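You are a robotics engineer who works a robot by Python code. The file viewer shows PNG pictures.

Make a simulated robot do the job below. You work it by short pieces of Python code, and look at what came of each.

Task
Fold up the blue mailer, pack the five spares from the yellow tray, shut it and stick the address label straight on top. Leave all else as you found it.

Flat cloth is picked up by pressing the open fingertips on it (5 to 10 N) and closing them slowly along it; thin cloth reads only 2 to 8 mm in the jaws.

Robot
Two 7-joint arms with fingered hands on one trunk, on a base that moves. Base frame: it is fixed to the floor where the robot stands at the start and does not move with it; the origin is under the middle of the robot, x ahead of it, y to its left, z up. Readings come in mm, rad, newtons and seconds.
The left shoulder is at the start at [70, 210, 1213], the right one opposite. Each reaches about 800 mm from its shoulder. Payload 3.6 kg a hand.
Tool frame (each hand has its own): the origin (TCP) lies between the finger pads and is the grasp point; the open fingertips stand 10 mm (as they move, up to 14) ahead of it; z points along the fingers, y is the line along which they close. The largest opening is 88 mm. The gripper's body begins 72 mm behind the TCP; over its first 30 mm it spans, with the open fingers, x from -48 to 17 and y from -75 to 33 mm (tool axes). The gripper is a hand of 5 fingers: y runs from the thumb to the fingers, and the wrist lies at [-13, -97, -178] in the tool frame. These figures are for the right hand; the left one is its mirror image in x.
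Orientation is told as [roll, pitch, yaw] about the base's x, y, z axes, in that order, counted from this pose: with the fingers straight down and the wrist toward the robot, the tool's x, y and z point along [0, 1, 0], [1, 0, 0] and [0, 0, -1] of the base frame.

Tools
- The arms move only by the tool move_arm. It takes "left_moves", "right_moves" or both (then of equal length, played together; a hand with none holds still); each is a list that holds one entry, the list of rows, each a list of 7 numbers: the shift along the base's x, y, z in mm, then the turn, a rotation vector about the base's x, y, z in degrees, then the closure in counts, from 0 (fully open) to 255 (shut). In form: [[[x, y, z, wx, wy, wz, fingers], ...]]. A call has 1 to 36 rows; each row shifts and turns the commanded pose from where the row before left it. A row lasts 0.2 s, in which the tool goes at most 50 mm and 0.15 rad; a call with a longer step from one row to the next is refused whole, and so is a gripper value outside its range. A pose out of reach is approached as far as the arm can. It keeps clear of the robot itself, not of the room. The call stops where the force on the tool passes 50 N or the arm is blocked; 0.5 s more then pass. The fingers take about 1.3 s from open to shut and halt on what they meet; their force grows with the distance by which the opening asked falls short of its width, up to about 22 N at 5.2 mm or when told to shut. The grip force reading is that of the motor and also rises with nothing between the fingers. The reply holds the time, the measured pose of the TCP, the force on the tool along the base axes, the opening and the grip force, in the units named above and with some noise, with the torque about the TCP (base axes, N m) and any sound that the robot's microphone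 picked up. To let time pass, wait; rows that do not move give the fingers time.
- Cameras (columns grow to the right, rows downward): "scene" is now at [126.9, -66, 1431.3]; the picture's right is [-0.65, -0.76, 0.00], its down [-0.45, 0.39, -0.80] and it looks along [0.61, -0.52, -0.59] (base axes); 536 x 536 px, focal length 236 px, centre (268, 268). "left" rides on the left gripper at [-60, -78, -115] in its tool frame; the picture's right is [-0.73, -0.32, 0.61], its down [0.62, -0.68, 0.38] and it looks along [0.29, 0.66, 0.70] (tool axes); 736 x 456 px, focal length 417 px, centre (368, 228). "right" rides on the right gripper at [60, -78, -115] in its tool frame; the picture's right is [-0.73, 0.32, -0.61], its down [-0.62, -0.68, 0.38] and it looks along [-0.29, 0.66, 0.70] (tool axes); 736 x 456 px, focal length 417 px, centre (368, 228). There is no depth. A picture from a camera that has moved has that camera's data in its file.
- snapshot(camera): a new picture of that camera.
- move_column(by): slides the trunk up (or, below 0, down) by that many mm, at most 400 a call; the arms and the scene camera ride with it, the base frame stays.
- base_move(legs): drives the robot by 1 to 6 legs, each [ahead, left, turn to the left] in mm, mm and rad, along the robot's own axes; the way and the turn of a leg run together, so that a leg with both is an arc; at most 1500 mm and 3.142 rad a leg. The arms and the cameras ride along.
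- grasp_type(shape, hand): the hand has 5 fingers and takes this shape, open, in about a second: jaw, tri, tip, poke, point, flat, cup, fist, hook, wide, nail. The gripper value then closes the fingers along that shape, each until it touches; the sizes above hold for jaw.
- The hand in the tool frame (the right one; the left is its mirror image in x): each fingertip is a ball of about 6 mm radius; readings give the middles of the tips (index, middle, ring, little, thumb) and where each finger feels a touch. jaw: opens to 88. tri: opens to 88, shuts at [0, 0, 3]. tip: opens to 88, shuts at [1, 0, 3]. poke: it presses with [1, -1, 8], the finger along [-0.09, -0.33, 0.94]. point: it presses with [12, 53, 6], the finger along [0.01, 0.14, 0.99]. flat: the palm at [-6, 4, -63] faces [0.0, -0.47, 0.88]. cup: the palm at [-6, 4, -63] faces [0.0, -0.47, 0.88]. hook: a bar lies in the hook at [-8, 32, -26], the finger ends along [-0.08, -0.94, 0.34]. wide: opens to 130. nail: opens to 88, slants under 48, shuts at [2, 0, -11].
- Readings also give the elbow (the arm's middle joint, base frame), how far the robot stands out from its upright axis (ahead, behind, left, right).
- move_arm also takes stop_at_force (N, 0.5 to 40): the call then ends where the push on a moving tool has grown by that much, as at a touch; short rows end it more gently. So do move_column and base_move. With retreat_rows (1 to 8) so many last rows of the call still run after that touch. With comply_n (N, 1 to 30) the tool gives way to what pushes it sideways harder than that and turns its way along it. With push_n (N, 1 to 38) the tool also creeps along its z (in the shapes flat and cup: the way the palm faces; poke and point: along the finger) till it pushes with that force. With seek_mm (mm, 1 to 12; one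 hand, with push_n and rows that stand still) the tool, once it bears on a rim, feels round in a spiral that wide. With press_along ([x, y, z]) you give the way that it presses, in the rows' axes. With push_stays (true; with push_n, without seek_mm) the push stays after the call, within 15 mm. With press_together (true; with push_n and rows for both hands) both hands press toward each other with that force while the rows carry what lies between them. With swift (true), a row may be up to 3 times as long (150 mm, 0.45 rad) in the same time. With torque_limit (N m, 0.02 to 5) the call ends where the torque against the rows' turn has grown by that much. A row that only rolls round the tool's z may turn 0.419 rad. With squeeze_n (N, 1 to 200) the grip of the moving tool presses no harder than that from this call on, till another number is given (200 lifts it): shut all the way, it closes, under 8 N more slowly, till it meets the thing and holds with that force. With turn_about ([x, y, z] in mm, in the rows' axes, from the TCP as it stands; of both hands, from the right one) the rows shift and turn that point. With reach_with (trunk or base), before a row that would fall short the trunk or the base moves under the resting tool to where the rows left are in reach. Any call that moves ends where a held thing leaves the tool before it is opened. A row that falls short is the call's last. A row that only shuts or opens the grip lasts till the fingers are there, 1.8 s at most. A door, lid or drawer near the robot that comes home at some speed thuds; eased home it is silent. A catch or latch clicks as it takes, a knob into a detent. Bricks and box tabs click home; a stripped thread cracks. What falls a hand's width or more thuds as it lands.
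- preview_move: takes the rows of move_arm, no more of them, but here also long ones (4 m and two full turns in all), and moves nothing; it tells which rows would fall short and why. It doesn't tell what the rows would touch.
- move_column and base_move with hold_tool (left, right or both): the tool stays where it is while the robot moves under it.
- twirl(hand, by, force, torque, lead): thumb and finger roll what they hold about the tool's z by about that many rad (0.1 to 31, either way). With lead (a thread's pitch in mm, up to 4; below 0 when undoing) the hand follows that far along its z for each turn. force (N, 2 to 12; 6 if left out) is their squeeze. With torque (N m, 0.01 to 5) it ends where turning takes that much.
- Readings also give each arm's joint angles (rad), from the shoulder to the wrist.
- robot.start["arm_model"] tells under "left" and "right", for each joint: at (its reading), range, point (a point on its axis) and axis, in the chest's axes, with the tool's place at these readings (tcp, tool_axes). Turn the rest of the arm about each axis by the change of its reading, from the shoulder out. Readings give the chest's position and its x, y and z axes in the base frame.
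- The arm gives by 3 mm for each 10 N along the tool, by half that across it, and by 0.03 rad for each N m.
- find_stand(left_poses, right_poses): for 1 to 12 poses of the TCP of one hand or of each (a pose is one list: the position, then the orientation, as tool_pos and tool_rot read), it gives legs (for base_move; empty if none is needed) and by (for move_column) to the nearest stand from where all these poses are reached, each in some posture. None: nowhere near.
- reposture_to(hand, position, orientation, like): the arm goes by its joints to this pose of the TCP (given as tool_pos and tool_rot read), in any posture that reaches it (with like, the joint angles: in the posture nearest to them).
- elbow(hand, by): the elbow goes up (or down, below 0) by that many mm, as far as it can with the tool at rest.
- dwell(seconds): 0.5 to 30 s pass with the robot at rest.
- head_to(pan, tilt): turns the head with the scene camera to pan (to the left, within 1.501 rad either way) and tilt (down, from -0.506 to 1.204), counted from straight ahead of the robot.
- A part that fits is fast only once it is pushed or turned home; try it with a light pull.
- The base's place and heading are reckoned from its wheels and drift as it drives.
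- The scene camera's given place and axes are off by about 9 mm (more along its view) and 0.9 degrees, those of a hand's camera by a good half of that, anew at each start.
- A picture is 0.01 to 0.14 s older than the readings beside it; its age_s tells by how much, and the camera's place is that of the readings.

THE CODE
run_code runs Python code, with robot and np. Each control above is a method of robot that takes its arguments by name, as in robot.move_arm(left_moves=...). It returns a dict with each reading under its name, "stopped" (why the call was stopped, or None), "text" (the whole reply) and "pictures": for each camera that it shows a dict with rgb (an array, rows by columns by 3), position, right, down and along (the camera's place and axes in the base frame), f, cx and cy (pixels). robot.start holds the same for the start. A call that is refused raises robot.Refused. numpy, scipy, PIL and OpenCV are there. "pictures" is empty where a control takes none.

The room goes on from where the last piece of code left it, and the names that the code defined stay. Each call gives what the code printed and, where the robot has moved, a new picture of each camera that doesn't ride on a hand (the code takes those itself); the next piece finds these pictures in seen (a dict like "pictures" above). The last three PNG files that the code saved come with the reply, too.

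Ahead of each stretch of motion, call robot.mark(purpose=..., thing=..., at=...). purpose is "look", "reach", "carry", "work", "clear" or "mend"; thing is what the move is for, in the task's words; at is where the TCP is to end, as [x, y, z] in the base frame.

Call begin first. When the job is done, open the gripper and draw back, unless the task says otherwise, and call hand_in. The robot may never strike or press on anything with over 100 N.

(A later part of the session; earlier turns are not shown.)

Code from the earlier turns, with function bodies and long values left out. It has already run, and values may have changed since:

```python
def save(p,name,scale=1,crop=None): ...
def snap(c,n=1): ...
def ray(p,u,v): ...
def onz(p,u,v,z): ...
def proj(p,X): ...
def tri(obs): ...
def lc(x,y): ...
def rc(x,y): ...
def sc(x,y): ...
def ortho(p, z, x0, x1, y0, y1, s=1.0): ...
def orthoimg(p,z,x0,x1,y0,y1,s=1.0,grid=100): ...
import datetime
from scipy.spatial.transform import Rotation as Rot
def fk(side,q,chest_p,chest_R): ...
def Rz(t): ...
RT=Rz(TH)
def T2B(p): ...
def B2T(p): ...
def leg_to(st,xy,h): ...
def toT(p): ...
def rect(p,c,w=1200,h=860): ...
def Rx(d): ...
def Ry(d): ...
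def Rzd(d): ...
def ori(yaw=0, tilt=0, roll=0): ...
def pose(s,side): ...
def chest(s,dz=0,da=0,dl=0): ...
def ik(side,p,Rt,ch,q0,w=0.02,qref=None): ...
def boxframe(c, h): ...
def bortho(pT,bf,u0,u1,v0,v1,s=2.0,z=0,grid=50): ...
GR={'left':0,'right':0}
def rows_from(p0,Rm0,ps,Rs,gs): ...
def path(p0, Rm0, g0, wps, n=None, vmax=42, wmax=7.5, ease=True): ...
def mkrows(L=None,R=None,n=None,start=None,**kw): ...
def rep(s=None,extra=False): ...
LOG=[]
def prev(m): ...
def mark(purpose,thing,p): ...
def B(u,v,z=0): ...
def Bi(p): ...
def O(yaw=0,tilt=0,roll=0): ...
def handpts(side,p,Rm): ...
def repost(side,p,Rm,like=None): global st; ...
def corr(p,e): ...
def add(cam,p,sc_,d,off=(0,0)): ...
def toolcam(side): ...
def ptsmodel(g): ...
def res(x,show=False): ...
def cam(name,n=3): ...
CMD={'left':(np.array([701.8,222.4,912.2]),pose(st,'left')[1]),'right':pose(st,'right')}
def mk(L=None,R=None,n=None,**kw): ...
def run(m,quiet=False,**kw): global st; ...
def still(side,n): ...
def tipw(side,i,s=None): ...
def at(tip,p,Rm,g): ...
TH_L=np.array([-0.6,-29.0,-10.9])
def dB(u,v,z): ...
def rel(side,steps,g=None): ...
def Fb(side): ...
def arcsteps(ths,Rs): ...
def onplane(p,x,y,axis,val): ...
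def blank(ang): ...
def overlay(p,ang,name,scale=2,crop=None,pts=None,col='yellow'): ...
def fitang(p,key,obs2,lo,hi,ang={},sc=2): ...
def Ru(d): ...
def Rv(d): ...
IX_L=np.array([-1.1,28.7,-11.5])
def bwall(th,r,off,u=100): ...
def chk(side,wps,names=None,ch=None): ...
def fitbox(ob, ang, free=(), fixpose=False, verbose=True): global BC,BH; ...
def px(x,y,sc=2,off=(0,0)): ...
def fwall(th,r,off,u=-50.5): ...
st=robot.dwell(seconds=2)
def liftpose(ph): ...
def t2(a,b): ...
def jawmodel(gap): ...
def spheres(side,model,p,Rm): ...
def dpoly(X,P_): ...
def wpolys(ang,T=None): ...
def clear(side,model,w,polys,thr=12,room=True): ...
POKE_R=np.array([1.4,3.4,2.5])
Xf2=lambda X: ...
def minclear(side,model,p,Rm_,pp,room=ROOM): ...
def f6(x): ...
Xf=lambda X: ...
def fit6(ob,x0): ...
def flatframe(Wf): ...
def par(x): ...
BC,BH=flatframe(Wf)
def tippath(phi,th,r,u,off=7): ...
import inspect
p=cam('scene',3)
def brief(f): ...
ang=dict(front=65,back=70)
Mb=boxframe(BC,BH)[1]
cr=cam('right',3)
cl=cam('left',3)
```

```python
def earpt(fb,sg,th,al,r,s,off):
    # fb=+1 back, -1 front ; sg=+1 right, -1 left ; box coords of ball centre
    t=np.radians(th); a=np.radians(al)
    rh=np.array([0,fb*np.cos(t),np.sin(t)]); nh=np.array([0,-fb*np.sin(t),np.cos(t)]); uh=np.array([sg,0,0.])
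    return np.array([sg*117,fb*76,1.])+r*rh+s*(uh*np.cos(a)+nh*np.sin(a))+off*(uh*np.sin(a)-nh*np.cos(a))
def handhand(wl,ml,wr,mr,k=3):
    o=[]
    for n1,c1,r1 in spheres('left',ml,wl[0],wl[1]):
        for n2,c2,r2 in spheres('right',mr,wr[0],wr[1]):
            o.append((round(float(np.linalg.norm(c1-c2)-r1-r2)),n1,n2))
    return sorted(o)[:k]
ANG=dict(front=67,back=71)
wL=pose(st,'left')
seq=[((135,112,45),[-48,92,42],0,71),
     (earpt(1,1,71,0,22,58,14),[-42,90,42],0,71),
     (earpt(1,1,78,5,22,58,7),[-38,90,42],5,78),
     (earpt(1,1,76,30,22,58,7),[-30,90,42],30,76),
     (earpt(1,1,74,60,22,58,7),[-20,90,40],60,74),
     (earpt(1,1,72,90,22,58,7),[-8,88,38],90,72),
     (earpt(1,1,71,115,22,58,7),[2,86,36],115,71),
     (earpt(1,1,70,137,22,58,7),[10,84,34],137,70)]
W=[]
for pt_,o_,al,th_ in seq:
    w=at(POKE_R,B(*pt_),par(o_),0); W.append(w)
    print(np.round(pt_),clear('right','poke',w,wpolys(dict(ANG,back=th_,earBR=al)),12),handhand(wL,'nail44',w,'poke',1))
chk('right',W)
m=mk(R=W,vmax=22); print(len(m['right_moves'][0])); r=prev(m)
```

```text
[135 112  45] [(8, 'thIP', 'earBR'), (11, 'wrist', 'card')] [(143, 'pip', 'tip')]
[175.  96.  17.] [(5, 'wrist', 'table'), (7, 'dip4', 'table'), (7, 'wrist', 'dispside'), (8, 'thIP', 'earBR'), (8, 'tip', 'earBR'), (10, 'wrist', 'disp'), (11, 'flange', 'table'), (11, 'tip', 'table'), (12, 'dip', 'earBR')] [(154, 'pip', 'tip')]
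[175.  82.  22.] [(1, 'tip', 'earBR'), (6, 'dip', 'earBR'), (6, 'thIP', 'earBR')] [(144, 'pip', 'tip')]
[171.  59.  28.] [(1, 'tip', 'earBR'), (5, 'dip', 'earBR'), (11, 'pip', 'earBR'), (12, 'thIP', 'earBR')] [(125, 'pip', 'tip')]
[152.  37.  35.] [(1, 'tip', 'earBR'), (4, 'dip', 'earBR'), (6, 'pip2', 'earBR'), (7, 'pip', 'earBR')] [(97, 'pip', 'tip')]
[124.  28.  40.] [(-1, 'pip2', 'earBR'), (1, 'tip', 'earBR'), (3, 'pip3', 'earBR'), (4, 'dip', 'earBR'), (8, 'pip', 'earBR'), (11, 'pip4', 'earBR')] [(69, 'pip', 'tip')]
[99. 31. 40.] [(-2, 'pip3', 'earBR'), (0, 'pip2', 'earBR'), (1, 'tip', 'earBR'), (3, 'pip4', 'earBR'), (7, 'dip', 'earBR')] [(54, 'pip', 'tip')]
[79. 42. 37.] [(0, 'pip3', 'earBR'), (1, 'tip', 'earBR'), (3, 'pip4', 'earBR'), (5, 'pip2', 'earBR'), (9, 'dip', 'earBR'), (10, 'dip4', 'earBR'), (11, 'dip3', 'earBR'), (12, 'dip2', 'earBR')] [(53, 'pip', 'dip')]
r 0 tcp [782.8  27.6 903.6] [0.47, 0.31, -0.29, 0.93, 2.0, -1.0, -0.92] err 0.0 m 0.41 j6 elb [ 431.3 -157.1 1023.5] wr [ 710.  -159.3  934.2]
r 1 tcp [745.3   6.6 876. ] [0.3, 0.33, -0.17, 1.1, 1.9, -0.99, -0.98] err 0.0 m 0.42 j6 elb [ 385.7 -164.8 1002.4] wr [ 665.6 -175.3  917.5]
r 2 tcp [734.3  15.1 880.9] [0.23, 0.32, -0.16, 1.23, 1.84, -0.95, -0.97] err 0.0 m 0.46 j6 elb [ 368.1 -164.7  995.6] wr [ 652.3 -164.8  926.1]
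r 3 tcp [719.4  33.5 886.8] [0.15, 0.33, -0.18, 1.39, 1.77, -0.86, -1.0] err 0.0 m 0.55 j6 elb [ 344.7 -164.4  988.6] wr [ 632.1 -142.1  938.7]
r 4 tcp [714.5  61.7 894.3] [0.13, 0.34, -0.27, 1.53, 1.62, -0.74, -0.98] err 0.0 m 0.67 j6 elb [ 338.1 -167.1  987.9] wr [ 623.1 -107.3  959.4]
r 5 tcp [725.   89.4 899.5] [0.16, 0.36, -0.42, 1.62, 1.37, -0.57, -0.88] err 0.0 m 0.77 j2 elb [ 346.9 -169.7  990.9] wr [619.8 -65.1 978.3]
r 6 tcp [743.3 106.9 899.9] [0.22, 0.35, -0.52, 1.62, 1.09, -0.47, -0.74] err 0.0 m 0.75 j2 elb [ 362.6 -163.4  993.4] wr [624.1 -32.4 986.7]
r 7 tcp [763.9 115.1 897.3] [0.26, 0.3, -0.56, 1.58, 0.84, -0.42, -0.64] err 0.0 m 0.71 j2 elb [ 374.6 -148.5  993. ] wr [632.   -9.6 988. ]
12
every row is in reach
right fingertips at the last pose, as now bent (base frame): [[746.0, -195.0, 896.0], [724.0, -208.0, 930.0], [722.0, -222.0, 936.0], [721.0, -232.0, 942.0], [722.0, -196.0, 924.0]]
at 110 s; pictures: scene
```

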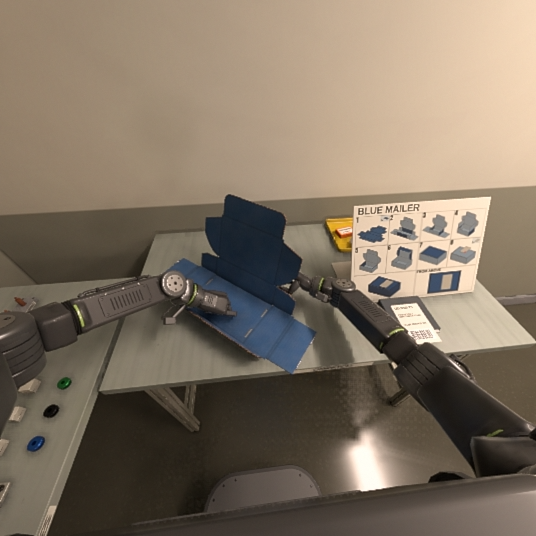

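```python
seq=[((138,112,48),[-44,91,39],0,71),
     (earpt(1,1,71,0,30,57,13),[-38,88,37],0,71),
     (earpt(1,1,80,5,28,58,7),[-32,88,40],5,80),
     (earpt(1,1,77,30,26,58,7),[-25,88,44],30,77),
     (earpt(1,1,74,60,25,58,7),[-14,86,48],60,74),
     (earpt(1,1,72,90,25,58,7),[-2,82,50],90,72),
     (earpt(1,1,71,115,25,58,7),[8,76,48],115,71),
     (earpt(1,1,70,138,25,58,7),[14,72,46],138,70)]
W=[]
for pt_,o_,al,th_ in seq:
    w=at(POKE_R,B(*pt_),par(o_),0); W.append(w)
    print(np.round(pt_),clear('right','poke',w,wpolys(dict(ANG,back=th_,earBR=al)),16),handhand(wL,'nail44',w,'poke',1))
chk('right',W)
m=mk(R=W,vmax=20); print(len(m['right_moves'][0])); r=robot.preview_move(**m); print(r['text'][:60])
```

```text
[138 112  48] [(7, 'thIP', 'earBR'), (13, 'tip', 'earBR'), (14, 'thMCP', 'earBR')] [(144, 'pip', 'tip')]
[174.  98.  25.] [(6, 'thIP', 'earBR'), (7, 'tip', 'earBR'), (10, 'dip', 'earBR'), (12, 'wrist', 'disp'), (12, 'wrist', 'dispside')] [(154, 'pip', 'tip')]
[175.  83.  28.] [(1, 'tip', 'earBR'), (5, 'dip', 'earBR'), (6, 'thIP', 'earBR'), (13, 'pip', 'earBR')] [(144, 'pip', 'tip')]
[171.  59.  31.] [(1, 'tip', 'earBR'), (4, 'dip', 'earBR'), (10, 'pip', 'earBR'), (11, 'thIP', 'earBR')] [(125, 'pip', 'tip')]
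[152.  38.  38.] [(1, 'tip', 'earBR'), (5, 'dip', 'earBR'), (9, 'pip2', 'earBR'), (10, 'pip', 'earBR')] [(97, 'pip', 'tip')]
[124.  29.  43.] [(1, 'tip', 'earBR'), (7, 'dip', 'earBR'), (8, 'pip2', 'earBR'), (13, 'pip3', 'earBR'), (16, 'pip', 'earBR')] [(69, 'pip', 'tip')]
[99. 32. 43.] [(1, 'tip', 'earBR'), (10, 'dip', 'earBR'), (11, 'pip2', 'earBR'), (12, 'pip3', 'earBR')] [(55, 'pip', 'tip')]
[79. 43. 40.] [(1, 'tip', 'earBR'), (12, 'cam', 'earFR'), (12, 'dip', 'earBR'), (13, 'pip3', 'earBR'), (15, 'pip2', 'earBR')] [(52, 'pip', 'thIP')]
r 0 tcp [781.   25.1 906.8] [0.47, 0.36, -0.35, 1.01, 1.98, -0.96, -0.89] err 0.0 m 0.45 j6 elb [ 429.8 -170.9 1027.7] wr [ 712.1 -160.4  951.3]
r 1 tcp [747.3   6.1 884.3] [0.31, 0.4, -0.27, 1.2, 1.84, -0.93, -0.87] err 0.0 m 0.49 j6 elb [ 388.  -184.6 1011. ] wr [ 673.1 -172.2  946.4]
r 2 tcp [734.6  14.8 887.3] [0.21, 0.37, -0.21, 1.34, 1.77, -0.87, -0.93] err 0.0 m 0.55 j6 elb [ 361.  -177.7  998. ] wr [ 648.5 -158.9  946.8]
r 3 tcp [719.6  33.3 890.5] [0.1, 0.32, -0.17, 1.46, 1.73, -0.79, -1.04] err 0.0 m 0.62 j6 elb [ 331.9 -162.4  985. ] wr [ 620.2 -135.6  942.8]
r 4 tcp [714.9  61.4 896.8] [0.03, 0.25, -0.18, 1.57, 1.67, -0.66, -1.22] err 0.0 m 0.65 j2 elb [ 309.6 -140.8  975.4] wr [597.1 -97.3 942.6]
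r 5 tcp [725.4  89.1 901.7] [0.01, 0.18, -0.24, 1.6, 1.63, -0.5, -1.43] err 0.0 m 0.59 j2 elb [ 304.9 -120.7  970.9] wr [588.6 -55.1 942.2]
r 6 tcp [743.5 106.6 901.9] [0.05, 0.19, -0.38, 1.6, 1.55, -0.26, -1.5] err 0.0 m 0.59 j2 elb [ 314.9 -118.2  971.7] wr [587.8 -16.6 943.5]
r 7 tcp [765.1 115.  898.9] [0.12, 0.19, -0.47, 1.53, 1.57, -0.09, -1.58] err 0.0 m 0.59 j2 elb [ 334.6 -114.8  974.6] wr [598.2   7.  939.3]
13
every row is in reach
right fingertips at the last pose, as
at 110 s; pictures: scene
```

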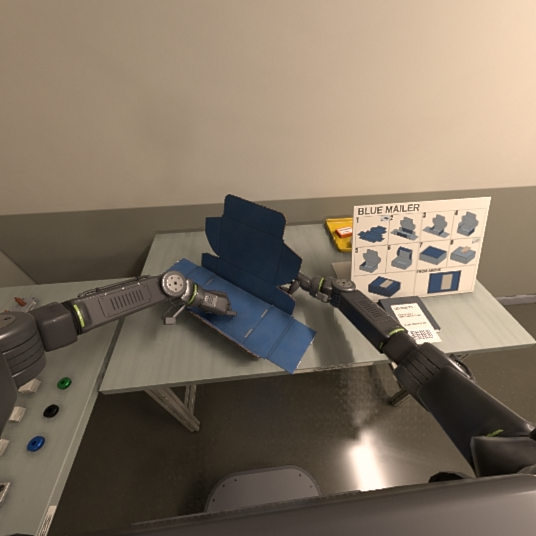

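```python
W[1]=at(POKE_R,B(*earpt(1,1,71,0,30,57,13)),par([-38,86,36]),0)
m=mk(R=W,vmax=20)
mark('work','right rear ear of the blue mailer',W[-1][0])
run(m)
print(Fb('right'),Fb('left'))
cs=cam('scene',3); overlay(cs,dict(ANG,earBR=135),'o.png',5,(110,130,400,410))
cr=cam('right',3); overlay(cr,dict(ANG,earBR=135),'r.png',2)
```

```text
cmd-meas right [ 1.3  0.2 -1.4]
t 113.5 stopped: None
  left [755.  216.2 860.1] yaw -105.8 tilt 0.4 roll 20.2 F [-0.2  0.4 21. ] gap 44.9 gf 0.1 q [1.13, 0.56, -1.65, 1.25, 2.01, -0.68, -1.66]
  right [763.8 114.8 900.3] yaw 47.5 tilt 48.5 roll -20.6 F [-1.  -0.3  0.8] gap 0.1 gf 0.1 q [0.17, 0.28, -0.62, 1.54, 1.84, 0.03, -1.74]
  > left_touch: [[-2.7, 27.2, -4.0], -, -, -, [-5.2, -26.4, -5.0]]
  > right_touch: [[-3.4, 3.5, 8.9], -, -, -, -]
  > right joints allow a turn about the tool's z of: [0.524, -4.363]
[ 0.9 -0.6  0.8] [-0.2 -0.4 21. ]
at 114 s; pictures: scene, o.png, r.png
```

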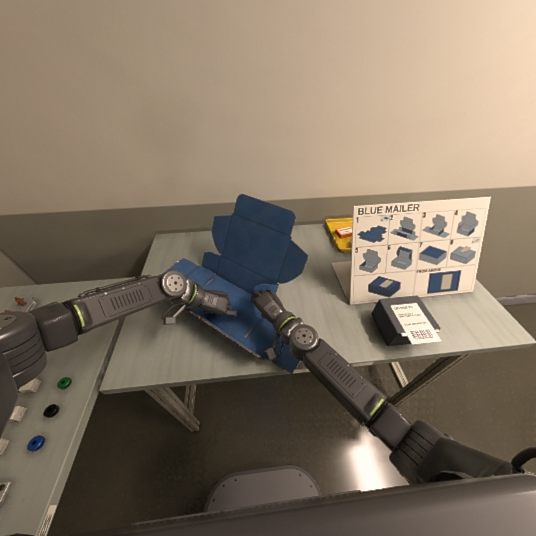

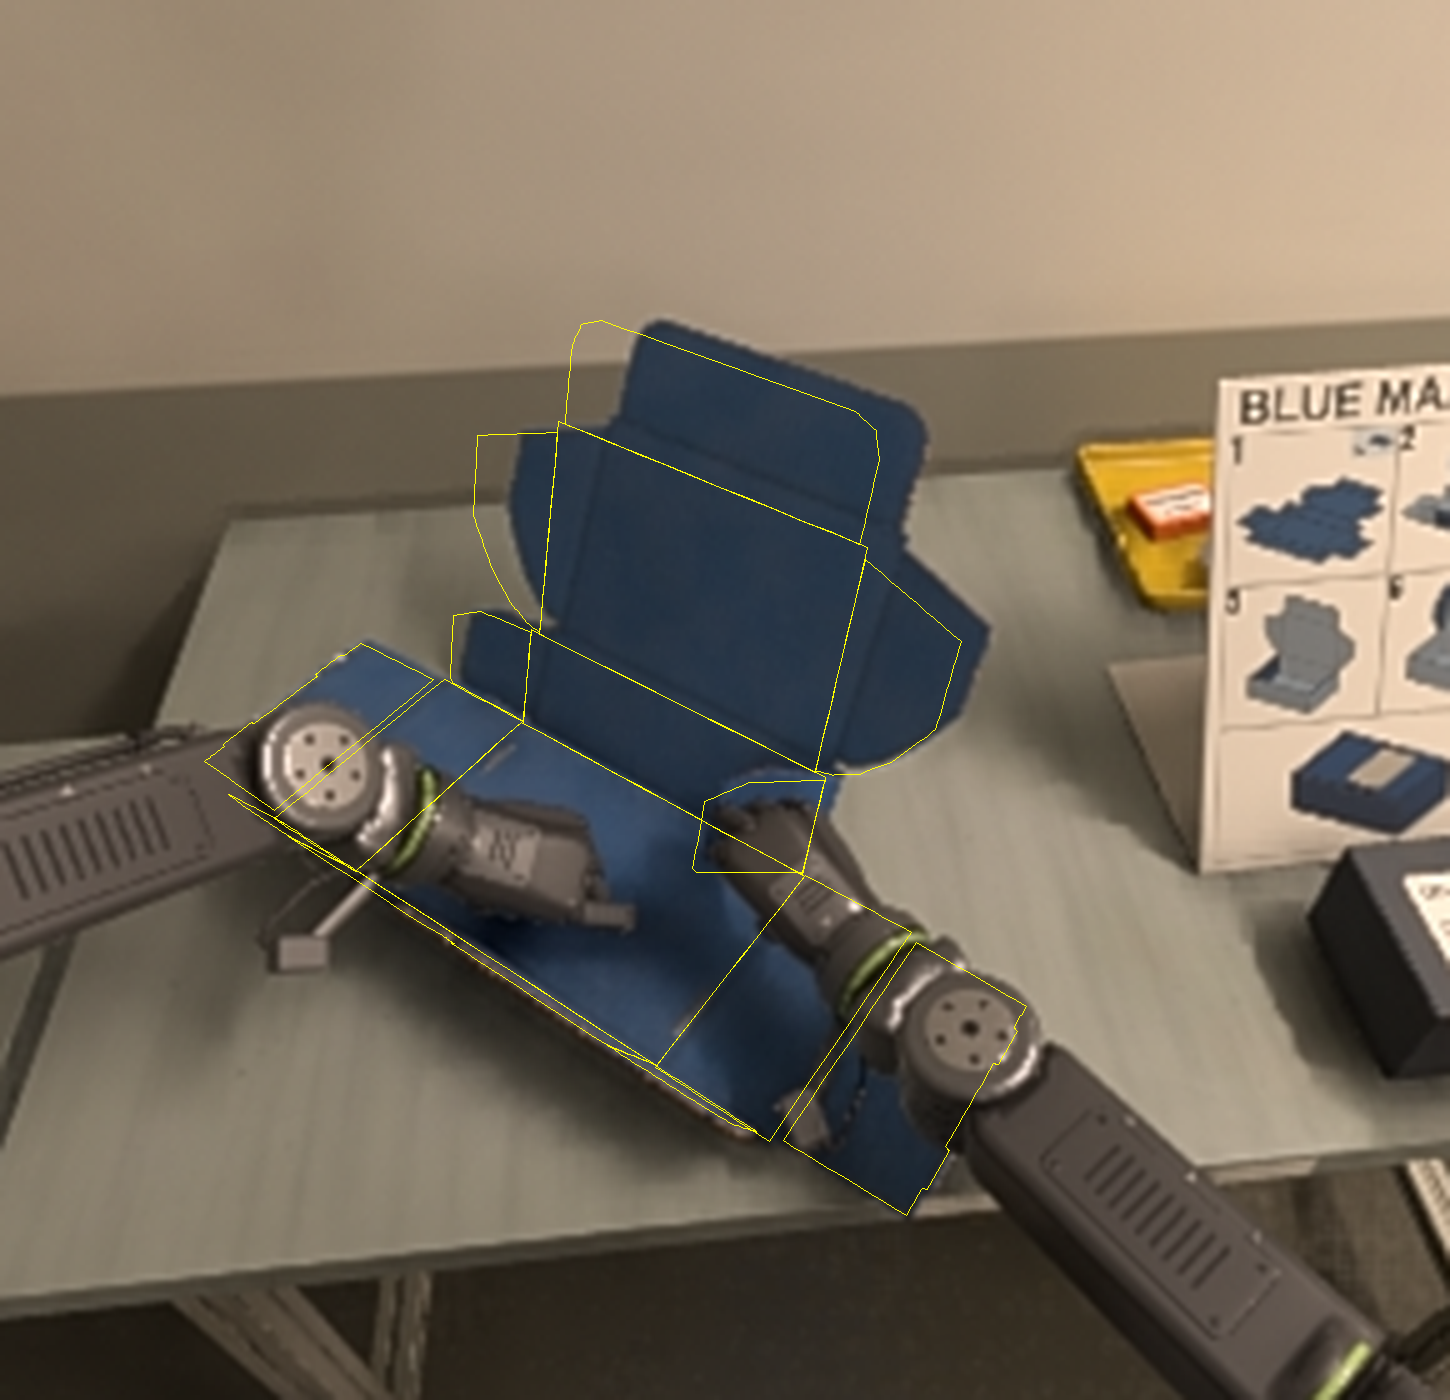

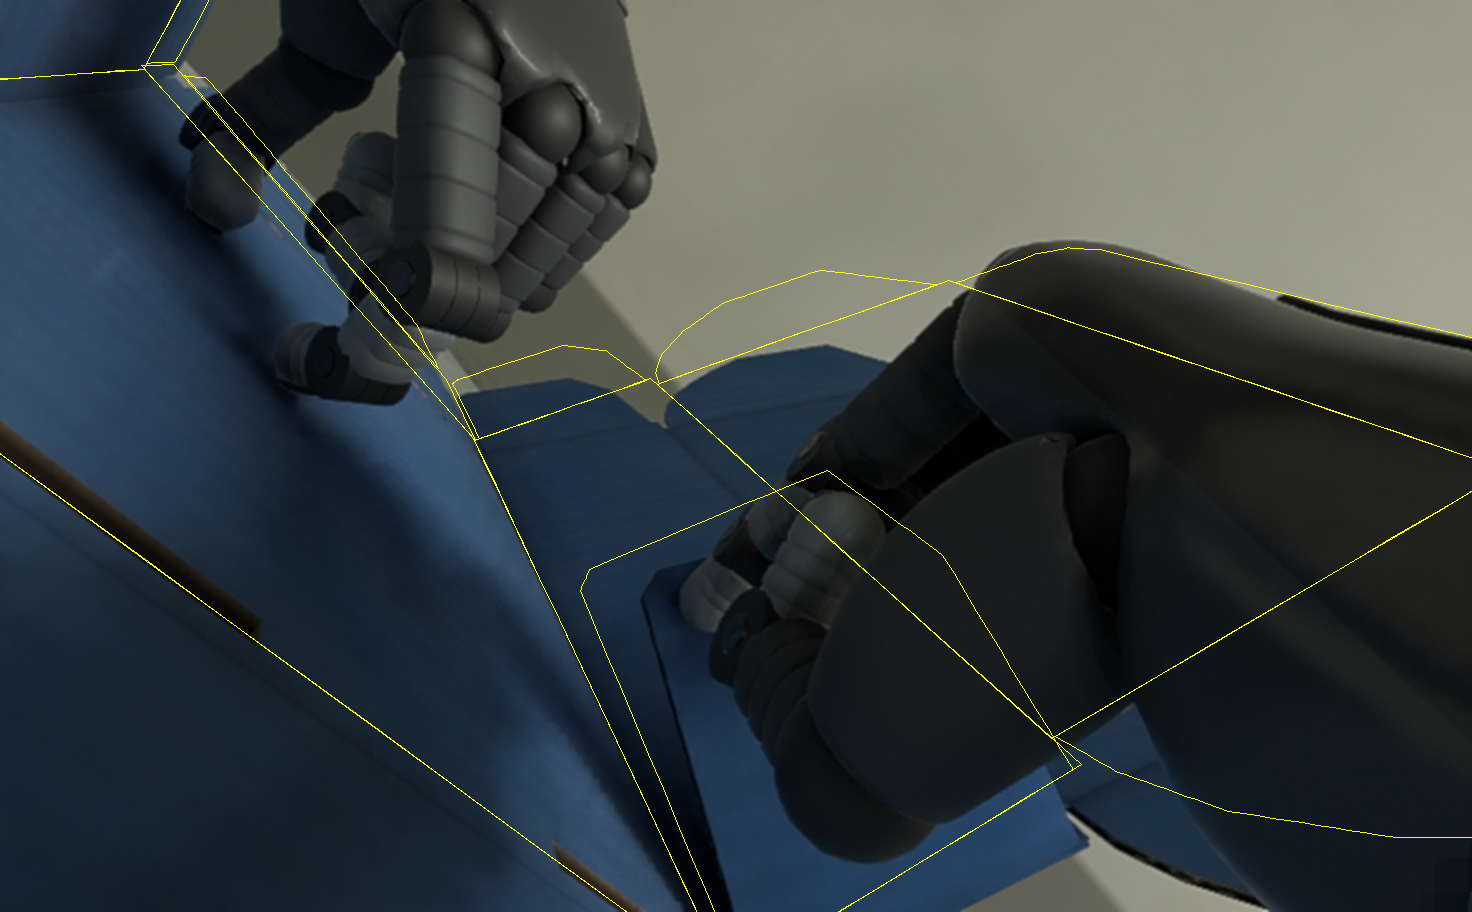

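```python
o7=(110,130)
ob=[(cr,('earBR',2),px(655,572)),(cr,('earBR',1),px(640,597)),(cr,('earBR',5),px(1087,843)),(cr,('earBL',3),px(570,379)),(cr,('back',3),px(665,425)),
    (cs,('dustR',5),px(989,628,5,o7)),(cs,('dustL',5),px(521,431,5,o7))]
A=fitbox(ob,dict(ANG,back=61,earBR=133),free=('back','earBR'),fixpose=True)
overlay(cr,A,'r.png',2)
print(Bi(tipw('right',0)))
```

```text
BC [784.5 206.6 860. ] BH -39.6 {'front': 67, 'back': 54.9, 'earBR': 143.1} res [ -3.4  -0.1  -1.1  -4.4 -14.1   0.5  -1.3  -1.6  -5.   -0.3   2.7  -1.4   5.3   0.6]
[80.4 41.4 38.9]
at 114 s; pictures: r.png
```

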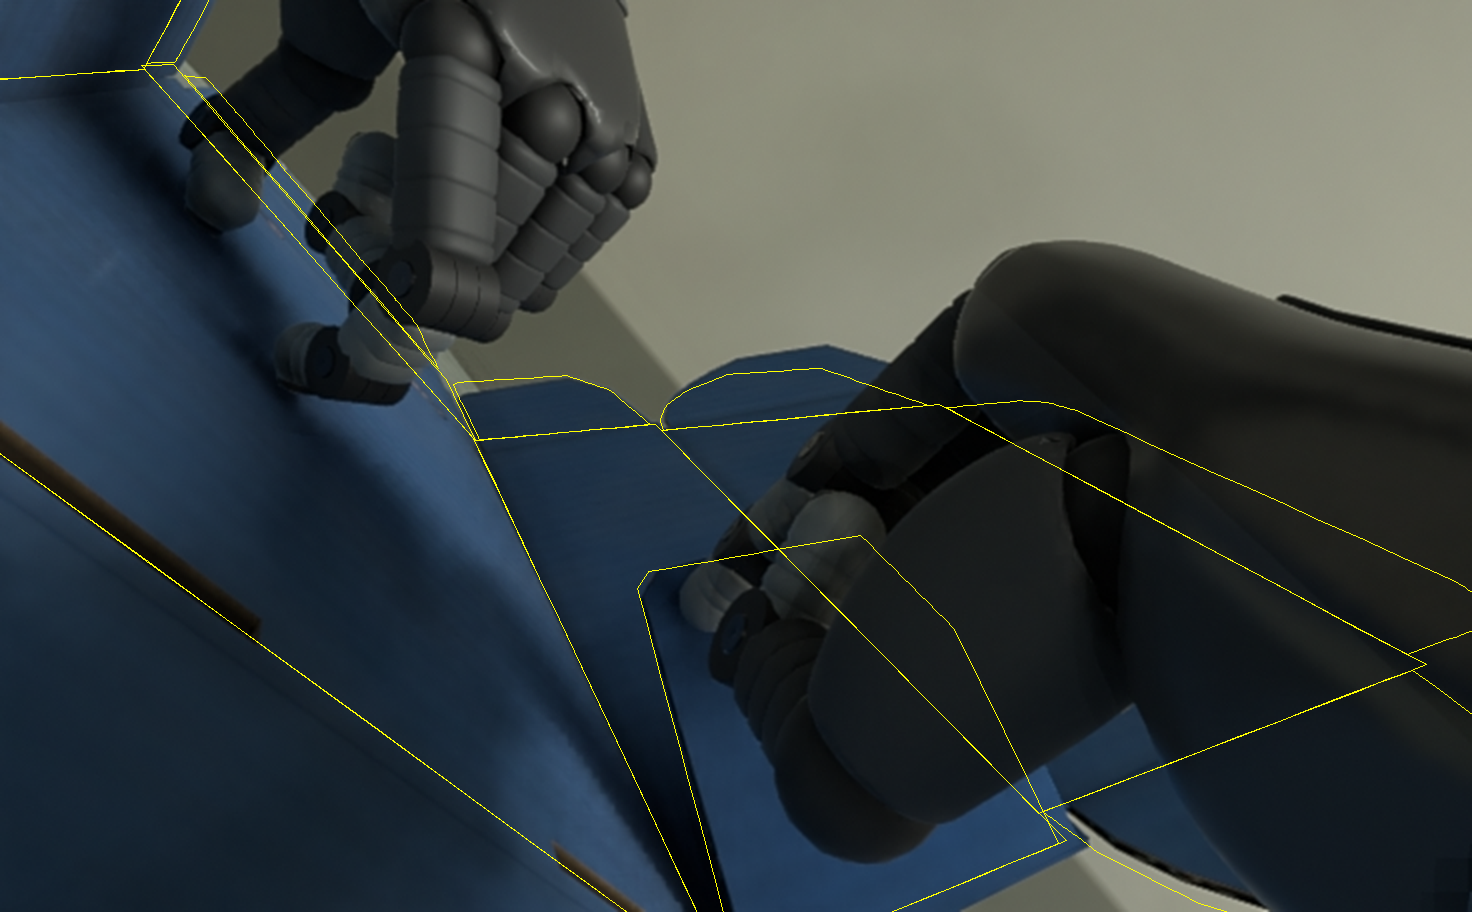

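```python
def seqrows(side,*parts):
    # parts: int (rows at rest) or (wps, kwargs); chained from CMD
    p_,R_=CMD[side]; g=GR[side]; rows=[]
    for pa in parts:
        if isinstance(pa,int): rows+=[[0,0,0,0,0,0,g]]*pa; continue
        wps,kw=pa
        rows+=rows_from(p_,R_,*path(p_,R_,g,wps,**kw)); p_,R_,g=wps[-1]
    return rows
def both(Lr=None,Rr=None):
    n=max(len(Lr or []),len(Rr or [])); m={}
    for k,r in (('left',Lr),('right',Rr)):
        if r: m[k+'_moves']=[list(r)+[[0,0,0,0,0,0,r[-1][6]]]*(n-len(r))]
    return m
def ok(m):
    t=robot.preview_move(**m)['text']; print(len(list(m.values())[0][0]),'rows:',t.split('\n')[0] if 'every row' in t else t); return 'every row' in t
def poses(side,rows):
    p_,R_=CMD[side]; out=[]
    for r in rows:
        p_=p_+RT.T@np.array(r[:3]); R_=Rot.from_rotvec(RT.T@np.radians(r[3:6])).as_matrix()@R_; out.append((p_,R_,r[6]))
    return out
def scan(side,model,rows,ang,thr=10):
    pol=wpolys(ang) if ang is not None else {}
    for i,w in enumerate(poses(side,rows)):
        c=clear(side,model(w[2]) if callable(model) else model,w,pol,thr)
        if c: print(side[0],i,np.round(Bi(w[0])),c[:5])
ANG=dict(front=67,back=70,earBR=84)
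pl,Rl=pose(st,'left'); CMD['left']=(pl-[0,0,9],Rl)
WR=[at(POKE_R,B(*earpt(1,1,66,110,27,58,7)),par([10,74,46]),0),
    at(POKE_R,B(*earpt(1,1,70,80,36,58,9)),par([6,72,46]),0),
    at(POKE_R,B(160,0,78),par([4,66,46]),0),
    at(POKE_R,B(150,-70,104),par([2,56,48]),0),
    at(POKE_R,B(110,-125,92),par([0,44,52]),0),
    at(POKE_R,fwall(66,60,19,u=78),par([0,36,56]),0)]
RL2=O(-82,0,6)
midL=(np.array(IX_L)+np.array(TH_L))/2; print(IX_L,TH_L)
WL=[(pl+[0,0,14],Rl,125),at(midL,B(0,-5,30),O(-74,0,14),125),at(midL,B(-5,16,20),RL2,125)]
Rr=seqrows('right',(WR,dict(vmax=34)))
Lr=seqrows('left',4,(WL,dict(vmax=16,wmax=4)))
scan('right','poke',Rr,ANG); scan('left','nail44',Lr,ANG)
m=both(Lr,Rr); ok(m)
print([handhand(a,'nail44',b,'poke',1) for a,b in zip(poses('left',m['left_moves'][0]),poses('right',m['right_moves'][0]))])
chk('left',WL); chk('right',WR)
for th_ in (90,110,135): print(th_,clear('left','nail44',at(midL,B(-5,16,8),RL2,125),wpolys(dict(ANG,front=th_)),25))
```

```text
[ -1.1  28.7 -11.5] [ -0.6 -29.  -10.9]
r 0 [99. 37. 45.] [(-6, 'dip3', 'earBR'), (-2, 'thIP', 'earBR'), (-1, 't2', 'earBR'), (2, 'pip4', 'earBR'), (3, 'dip2', 'earBR')]
r 1 [132.  38.  51.] [(-1, 'tip', 'earBR'), (2, 'dip', 'earBR'), (8, 'pip2', 'earBR')]
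r 10 [  81. -120.   47.] [(9, 'pip3', 'front')]
l 0 [ 11. -29.  -9.] [(-6, 'th', 'base'), (-5, 'th', 'table'), (-5, 'tip', 'base'), (-4, 'tip', 'table'), (3, 'dip', 'base')]
l 1 [ 11. -29.  -9.] [(-6, 'th', 'base'), (-5, 'th', 'table'), (-5, 'tip', 'base'), (-4, 'tip', 'table'), (3, 'dip', 'base')]
l 2 [ 11. -29.  -9.] [(-6, 'th', 'base'), (-5, 'th', 'table'), (-5, 'tip', 'base'), (-4, 'tip', 'table'), (3, 'dip', 'base')]
l 3 [ 11. -29.  -9.] [(-6, 'th', 'base'), (-5, 'th', 'table'), (-5, 'tip', 'base'), (-4, 'tip', 'table'), (3, 'dip', 'base')]
l 4 [ 11. -29.   4.] [(7, 'th', 'base'), (7, 'tip', 'base'), (8, 'th', 'table'), (8, 'tip', 'table')]
11 rows: left hand would fall short: row 10, 11 (row 10: the arm is stretched; short by 3.0 mm and 0.017 rad; the last pose is in reach with the trunk moved by -50.0 mm; with reach_with the robot looks for a place from which the rows are in reach)
left fingertips at the last pose, as now bent (base frame): [[791.0, -149.0, 880.0], [820.0, -134.0, 909.0], [830.0, -143.0, 917.0], [835.0, -149.0, 924.0], [839.0, -116.0, 880.0]]
right fingertips at the last pose, as now bent (base frame): [[677.0, -51.0, 907.0], [640.0, -43.0, 928.0], [627.0, -51.0, 929.0], [618.0, -58.0, 932.0], [649.0, -33.0, 925.0]]
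[[(60, 'pip', 'tip')], [(81, 'pip', 'tip')], [(90, 'pip', 'tip')], [(101, 'pip', 'tip')], [(100, 'pip', 'tip')], [(95, 'mcp1', 'tip')], [(99, 'mcp1', 'tip')], [(115, 'mcp1', 'tip')], [(126, 'mcp1', 'tip')], [(126, 'mcp1', 'tip')], [(123, 'mcp1', 'tip')]]
l 0 tcp [755.  216.2 874.1] [0.98, 0.56, -1.36, 1.27, 1.75, -0.83, -1.56] err 0.0 m 0.58 j6 elb [ 505.3  487.1 1127.4] wr [ 733.8  324.  1044.7]
l 1 tcp [783.8 208.3 879.3] [1.06, 0.34, -1.29, 0.87, 1.84, -1.13, -1.79] err 0.0 m 0.29 j6 elb [ 537.   423.9 1135.1] wr [ 794.2  309.3 1055. ]
l 2 tcp [801.6 199.1 869. ] [1.14, 0.07, -1.3, 0.37, 1.86, -1.37, -2.03] err 22.6 m 0.04 j6 elb [ 556.   341.4 1153. ] wr [ 825.2  286.1 1052.3]
r 0 tcp [742.8 100.8 908.1] [0.31, 0.53, -0.91, 1.64, 1.87, 0.23, -1.44] err 0.0 m 0.87 j4 elb [ 373.5 -209.1 1018. ] wr [582.3 -14.5 953.9]
r 1 tcp [723.   75.4 913.1] [0.32, 0.67, -1.0, 1.75, 1.95, 0.34, -1.37] err 0.0 m 0.76 j4 elb [ 368.8 -243.7 1037.7] wr [561.  -36.6 961.5]
r 2 tcp [679.5  80.1 937.3] [0.32, 0.74, -1.13, 1.98, 2.15, 0.63, -1.54] err 0.0 m 0.53 j4 elb [ 360.7 -261.1 1048. ] wr [507.6 -15.8 986.2]
r 3 tcp [631.4 133.  963.1] [0.1, 0.49, -1.06, 2.1, 2.1, 0.88, -1.83] err 0.0 m 0.41 j4 elb [ 315.5 -196.   996. ] wr [ 444.9   66.2 1006.5]
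r 4 tcp [614.1 199.7 950.9] [-0.12, 0.07, -0.98, 1.85, 1.66, 0.9, -1.78] err 0.0 m 0.47 j2 elb [252.  -70.1 967.5] wr [416.  171.7 983.9]
r 5 tcp [640.  220.4 906.7] [-0.06, -0.11, -0.94, 1.46, 1.35, 1.01, -1.47] err 0.0 m 0.29 j2 elb [270.7 -15.2 972.2] wr [438.  220.3 925.7]
90 [(1, 'th', 'base'), (1, 'tip', 'base'), (2, 'th', 'table'), (2, 'tip', 'table'), (10, 'dip', 'base'), (11, 'dip', 'table'), (11, 'thIP', 'base'), (12, 'cam', 'front'), (12, 'dip2', 'base')]
110 [(1, 'th', 'base'), (1, 'tip', 'base'), (2, 'th', 'table'), (2, 'tip', 'table'), (10, 'dip', 'base'), (11, 'dip', 'table'), (11, 'thIP', 'base'), (12, 'dip2', 'base'), (12, 'thIP', 'table')]
135 [(1, 'th', 'base'), (1, 'tip', 'base'), (2, 'th', 'table'), (2, 'tip', 'table'), (10, 'dip', 'base'), (11, 'dip', 'table'), (11, 'thIP', 'base'), (12, 'dip2', 'base'), (12, 'thIP', 'table')]
at 114 s; pictures: scene
```

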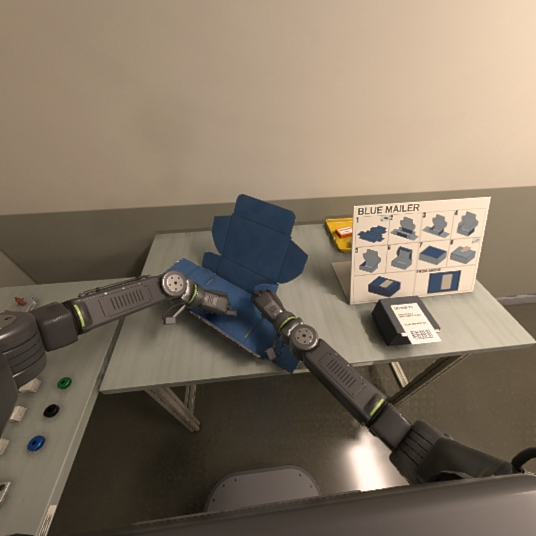

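```python
sh=np.array([-45.,0,0])
def shift(w,d): return (w[0]+d,w[1],w[2])
WR1=[at(POKE_R,B(*earpt(1,1,66,110,27,58,7)),par([10,74,46]),0),
    at(POKE_R,B(*earpt(1,1,70,80,36,58,9)),par([6,74,46]),0),
    at(POKE_R,B(170,-5,84),par([4,72,46]),0),
    shift(at(POKE_R,B(150,-60,108),par([4,68,46]),0),sh*0.7),
    shift(at(POKE_R,B(112,-122,100),par([8,62,48]),0),sh)]
Rr=seqrows('right',(WR1,dict(vmax=30)))
pl,Rl=CMD['left']
Lr=seqrows('left',3,([(pl+[0,0,4.5],Rl,125)],dict(n=1)),([(pl+[0,0,4.5]+sh,Rl,125)],dict(n=6)))
m=both(Lr,Rr)
if ok(m):
    mark('work','blue mailer (draw it to the table edge)',pl+sh+[0,0,9])
    run(m)
    print(Fb('left'))
    BC=BC+sh
    cs=cam('scene',3); overlay(cs,ANG,'o.png',5,(110,150,400,430))
    cr=cam('right',3); overlay(cr,ANG,'r.png',2)
```

```text
11 rows: every row is in reach
  cmd-meas left [-2.2 -1.5 -3.3]
  cmd-meas right [-1.3 -1.4 -2.4]
t 116.4 stopped: None
  left [712.2 217.7 858.9] yaw -105.8 tilt 0.3 roll 20.2 F [ 4.2 -0.2  9.5] gap 44.2 gf 0.1 q [1.15, 0.67, -1.73, 1.49, 1.88, -0.56, -1.49]
  right [572.2 196.4 961.5] yaw 31.1 tilt 51.3 roll -11.3 F [ 1.  -0.2  1. ] gap 0.1 gf 0.1 q [-0.05, 0.36, -1.13, 2.08, 1.87, 0.81, -1.94]
  > left_touch: [[-2.9, 25.7, -4.4], -, -, -, [-3.8, -26.2, -4.8]]
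  > left joints allow a turn about the tool's z of: [3.142, -0.349]
  > right joints allow a turn about the tool's z of: [1.047, -1.047]
[-2.5  3.4  9.5]
at 116 s; pictures: scene, o.png, r.png
```

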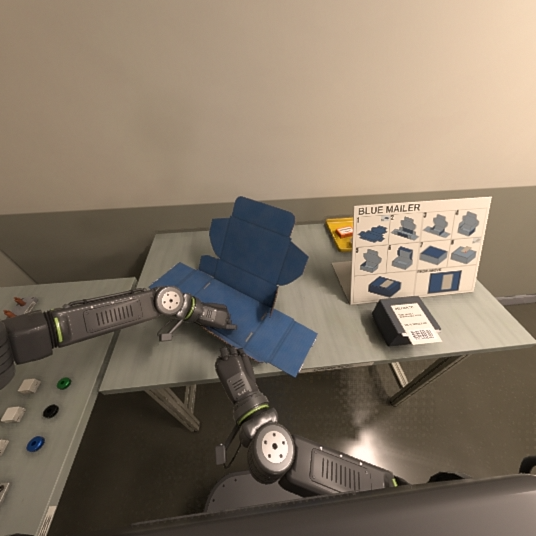

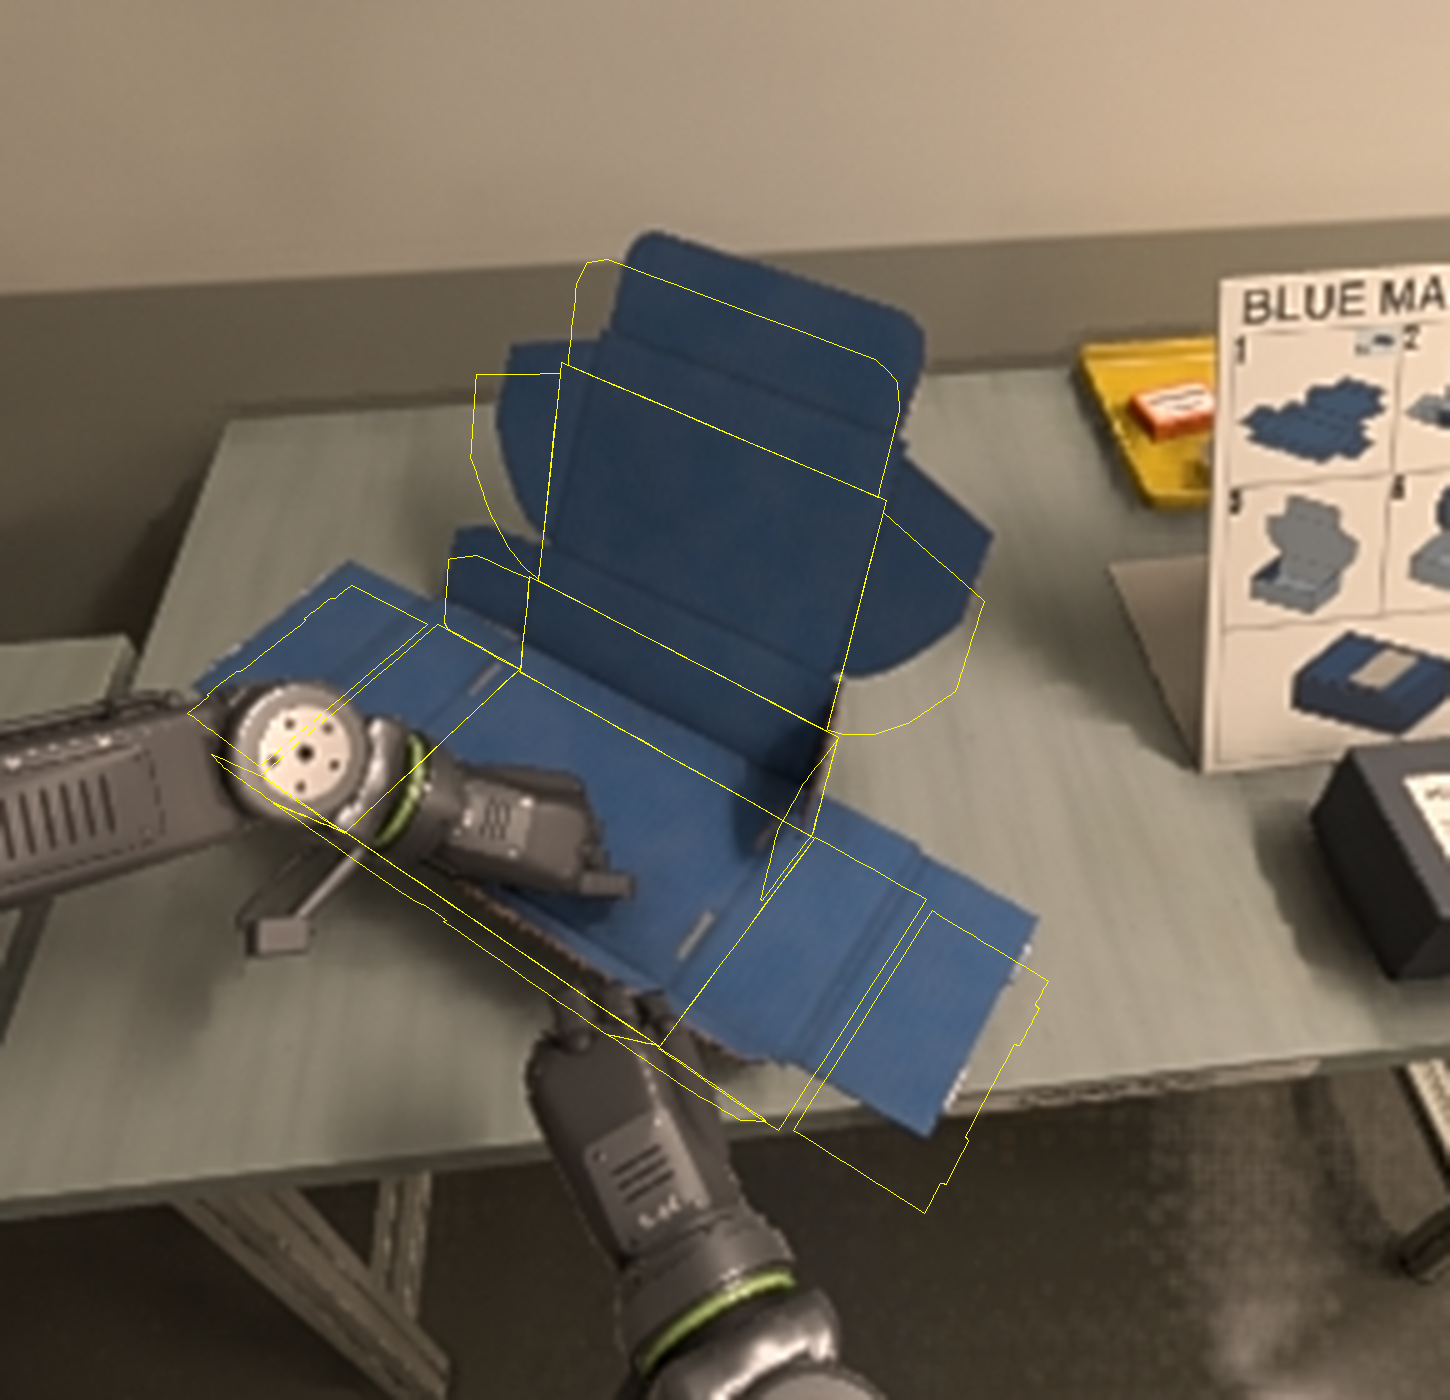

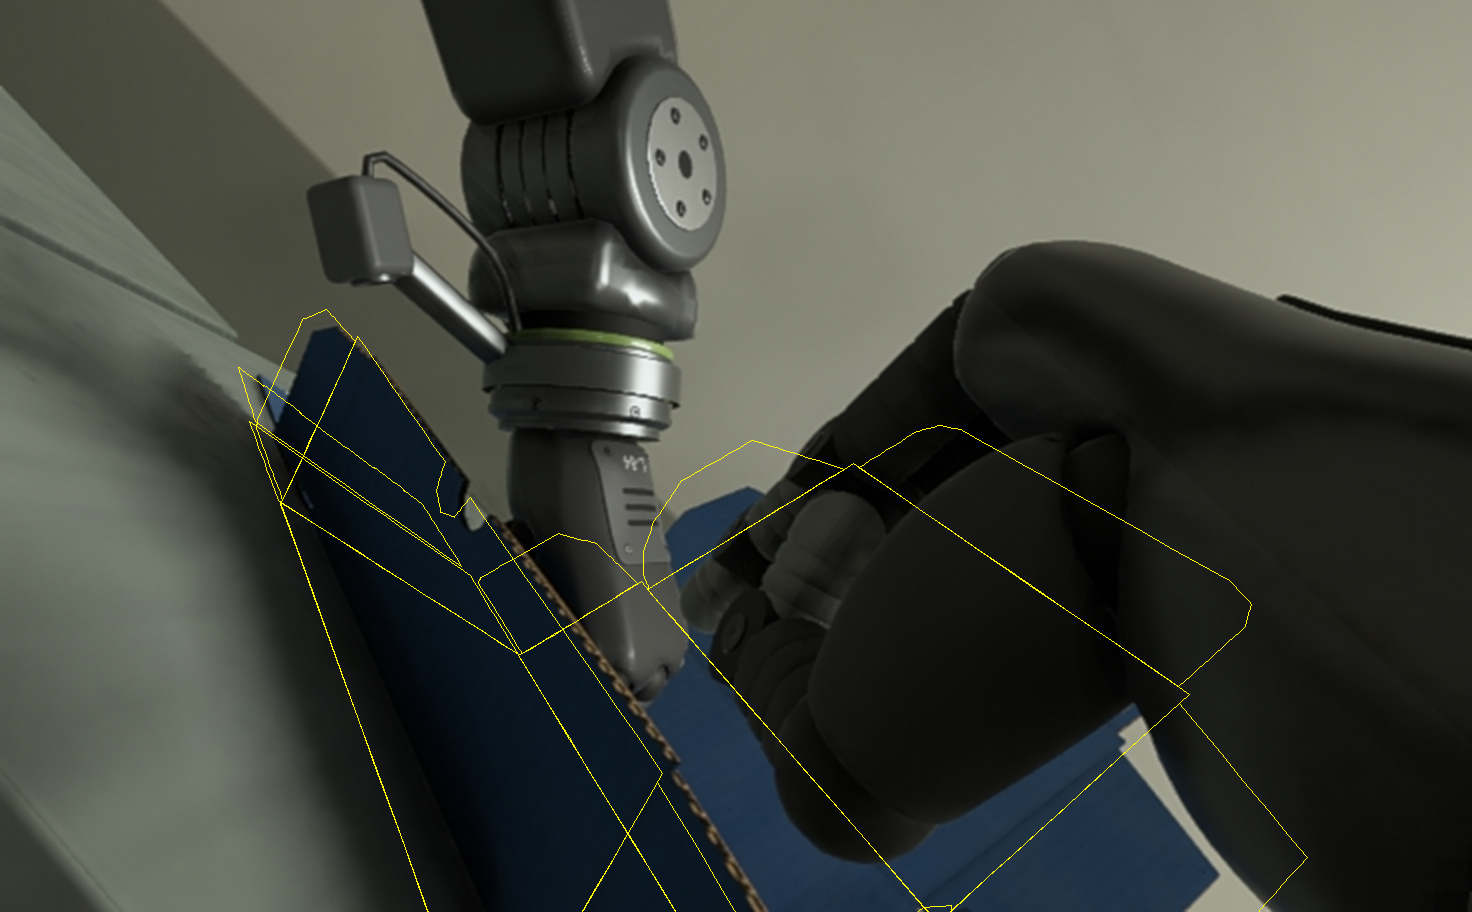

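```python
o8=(110,150)
ob=[(cs,('inR',1),px(1039,917,5,o8)),(cs,('inR',2),px(1039,917,5,o8))][1:]+[(cs,('inR',11),px(931,1138,5,o8)),(cs,('inL',2),px(349,561,5,o8)),
    (cs,(119,76,1),px(817,791,5,o8)),(cs,(114.1,-40.7,2),px(695,934,5,o8)),(cs,(-114.1,40.7,2),px(486,679,5,o8)),
    (cs,('dustR',5),px(994,535,5,o8)),(cs,('dustL',5),px(511,345,5,o8)),(cs,('back',2),px(838,680,5,o8)),
    (cr,('inR',2),px(1219,873)),(cr,('front',6),px(470,487)),(cr,('earFL',4),px(338,326)),(cr,('earFL',3),px(313,331)),(cr,('front',2),px(680,763))]
BC=BC-sh*0.75
A=fitbox(ob[:9]+ob[11:],dict(ANG,back=62,front=60),free=('back','front'))
overlay(cs,A,'o.png',5,(110,150,400,430)); overlay(cr,A,'r.png',2)
cl=cam('left',3); overlay(cl,A,'l.png',2)
print(Bi(tipw('left',0)),Bi(tipw('left',4)))
```

```text
BC [768.4 205.8 860. ] BH -37.5 {'front': 63.7, 'back': 58.1, 'earBR': 84} res [ 0.2  0.2 -0.8 -0.8 -1.1  1.1 -2.8  0.1  0.8  0.2 -0.4 -0.9  0.1 -0.1 -0.2  0.2  1.7  0.9  1.4 -1.5  1.9 -0.  -1.   1.1]
[ 52.  -45.4   9.8] [ -1.6 -64.9   9.6]
at 116 s; pictures: o.png, r.png, l.png
```

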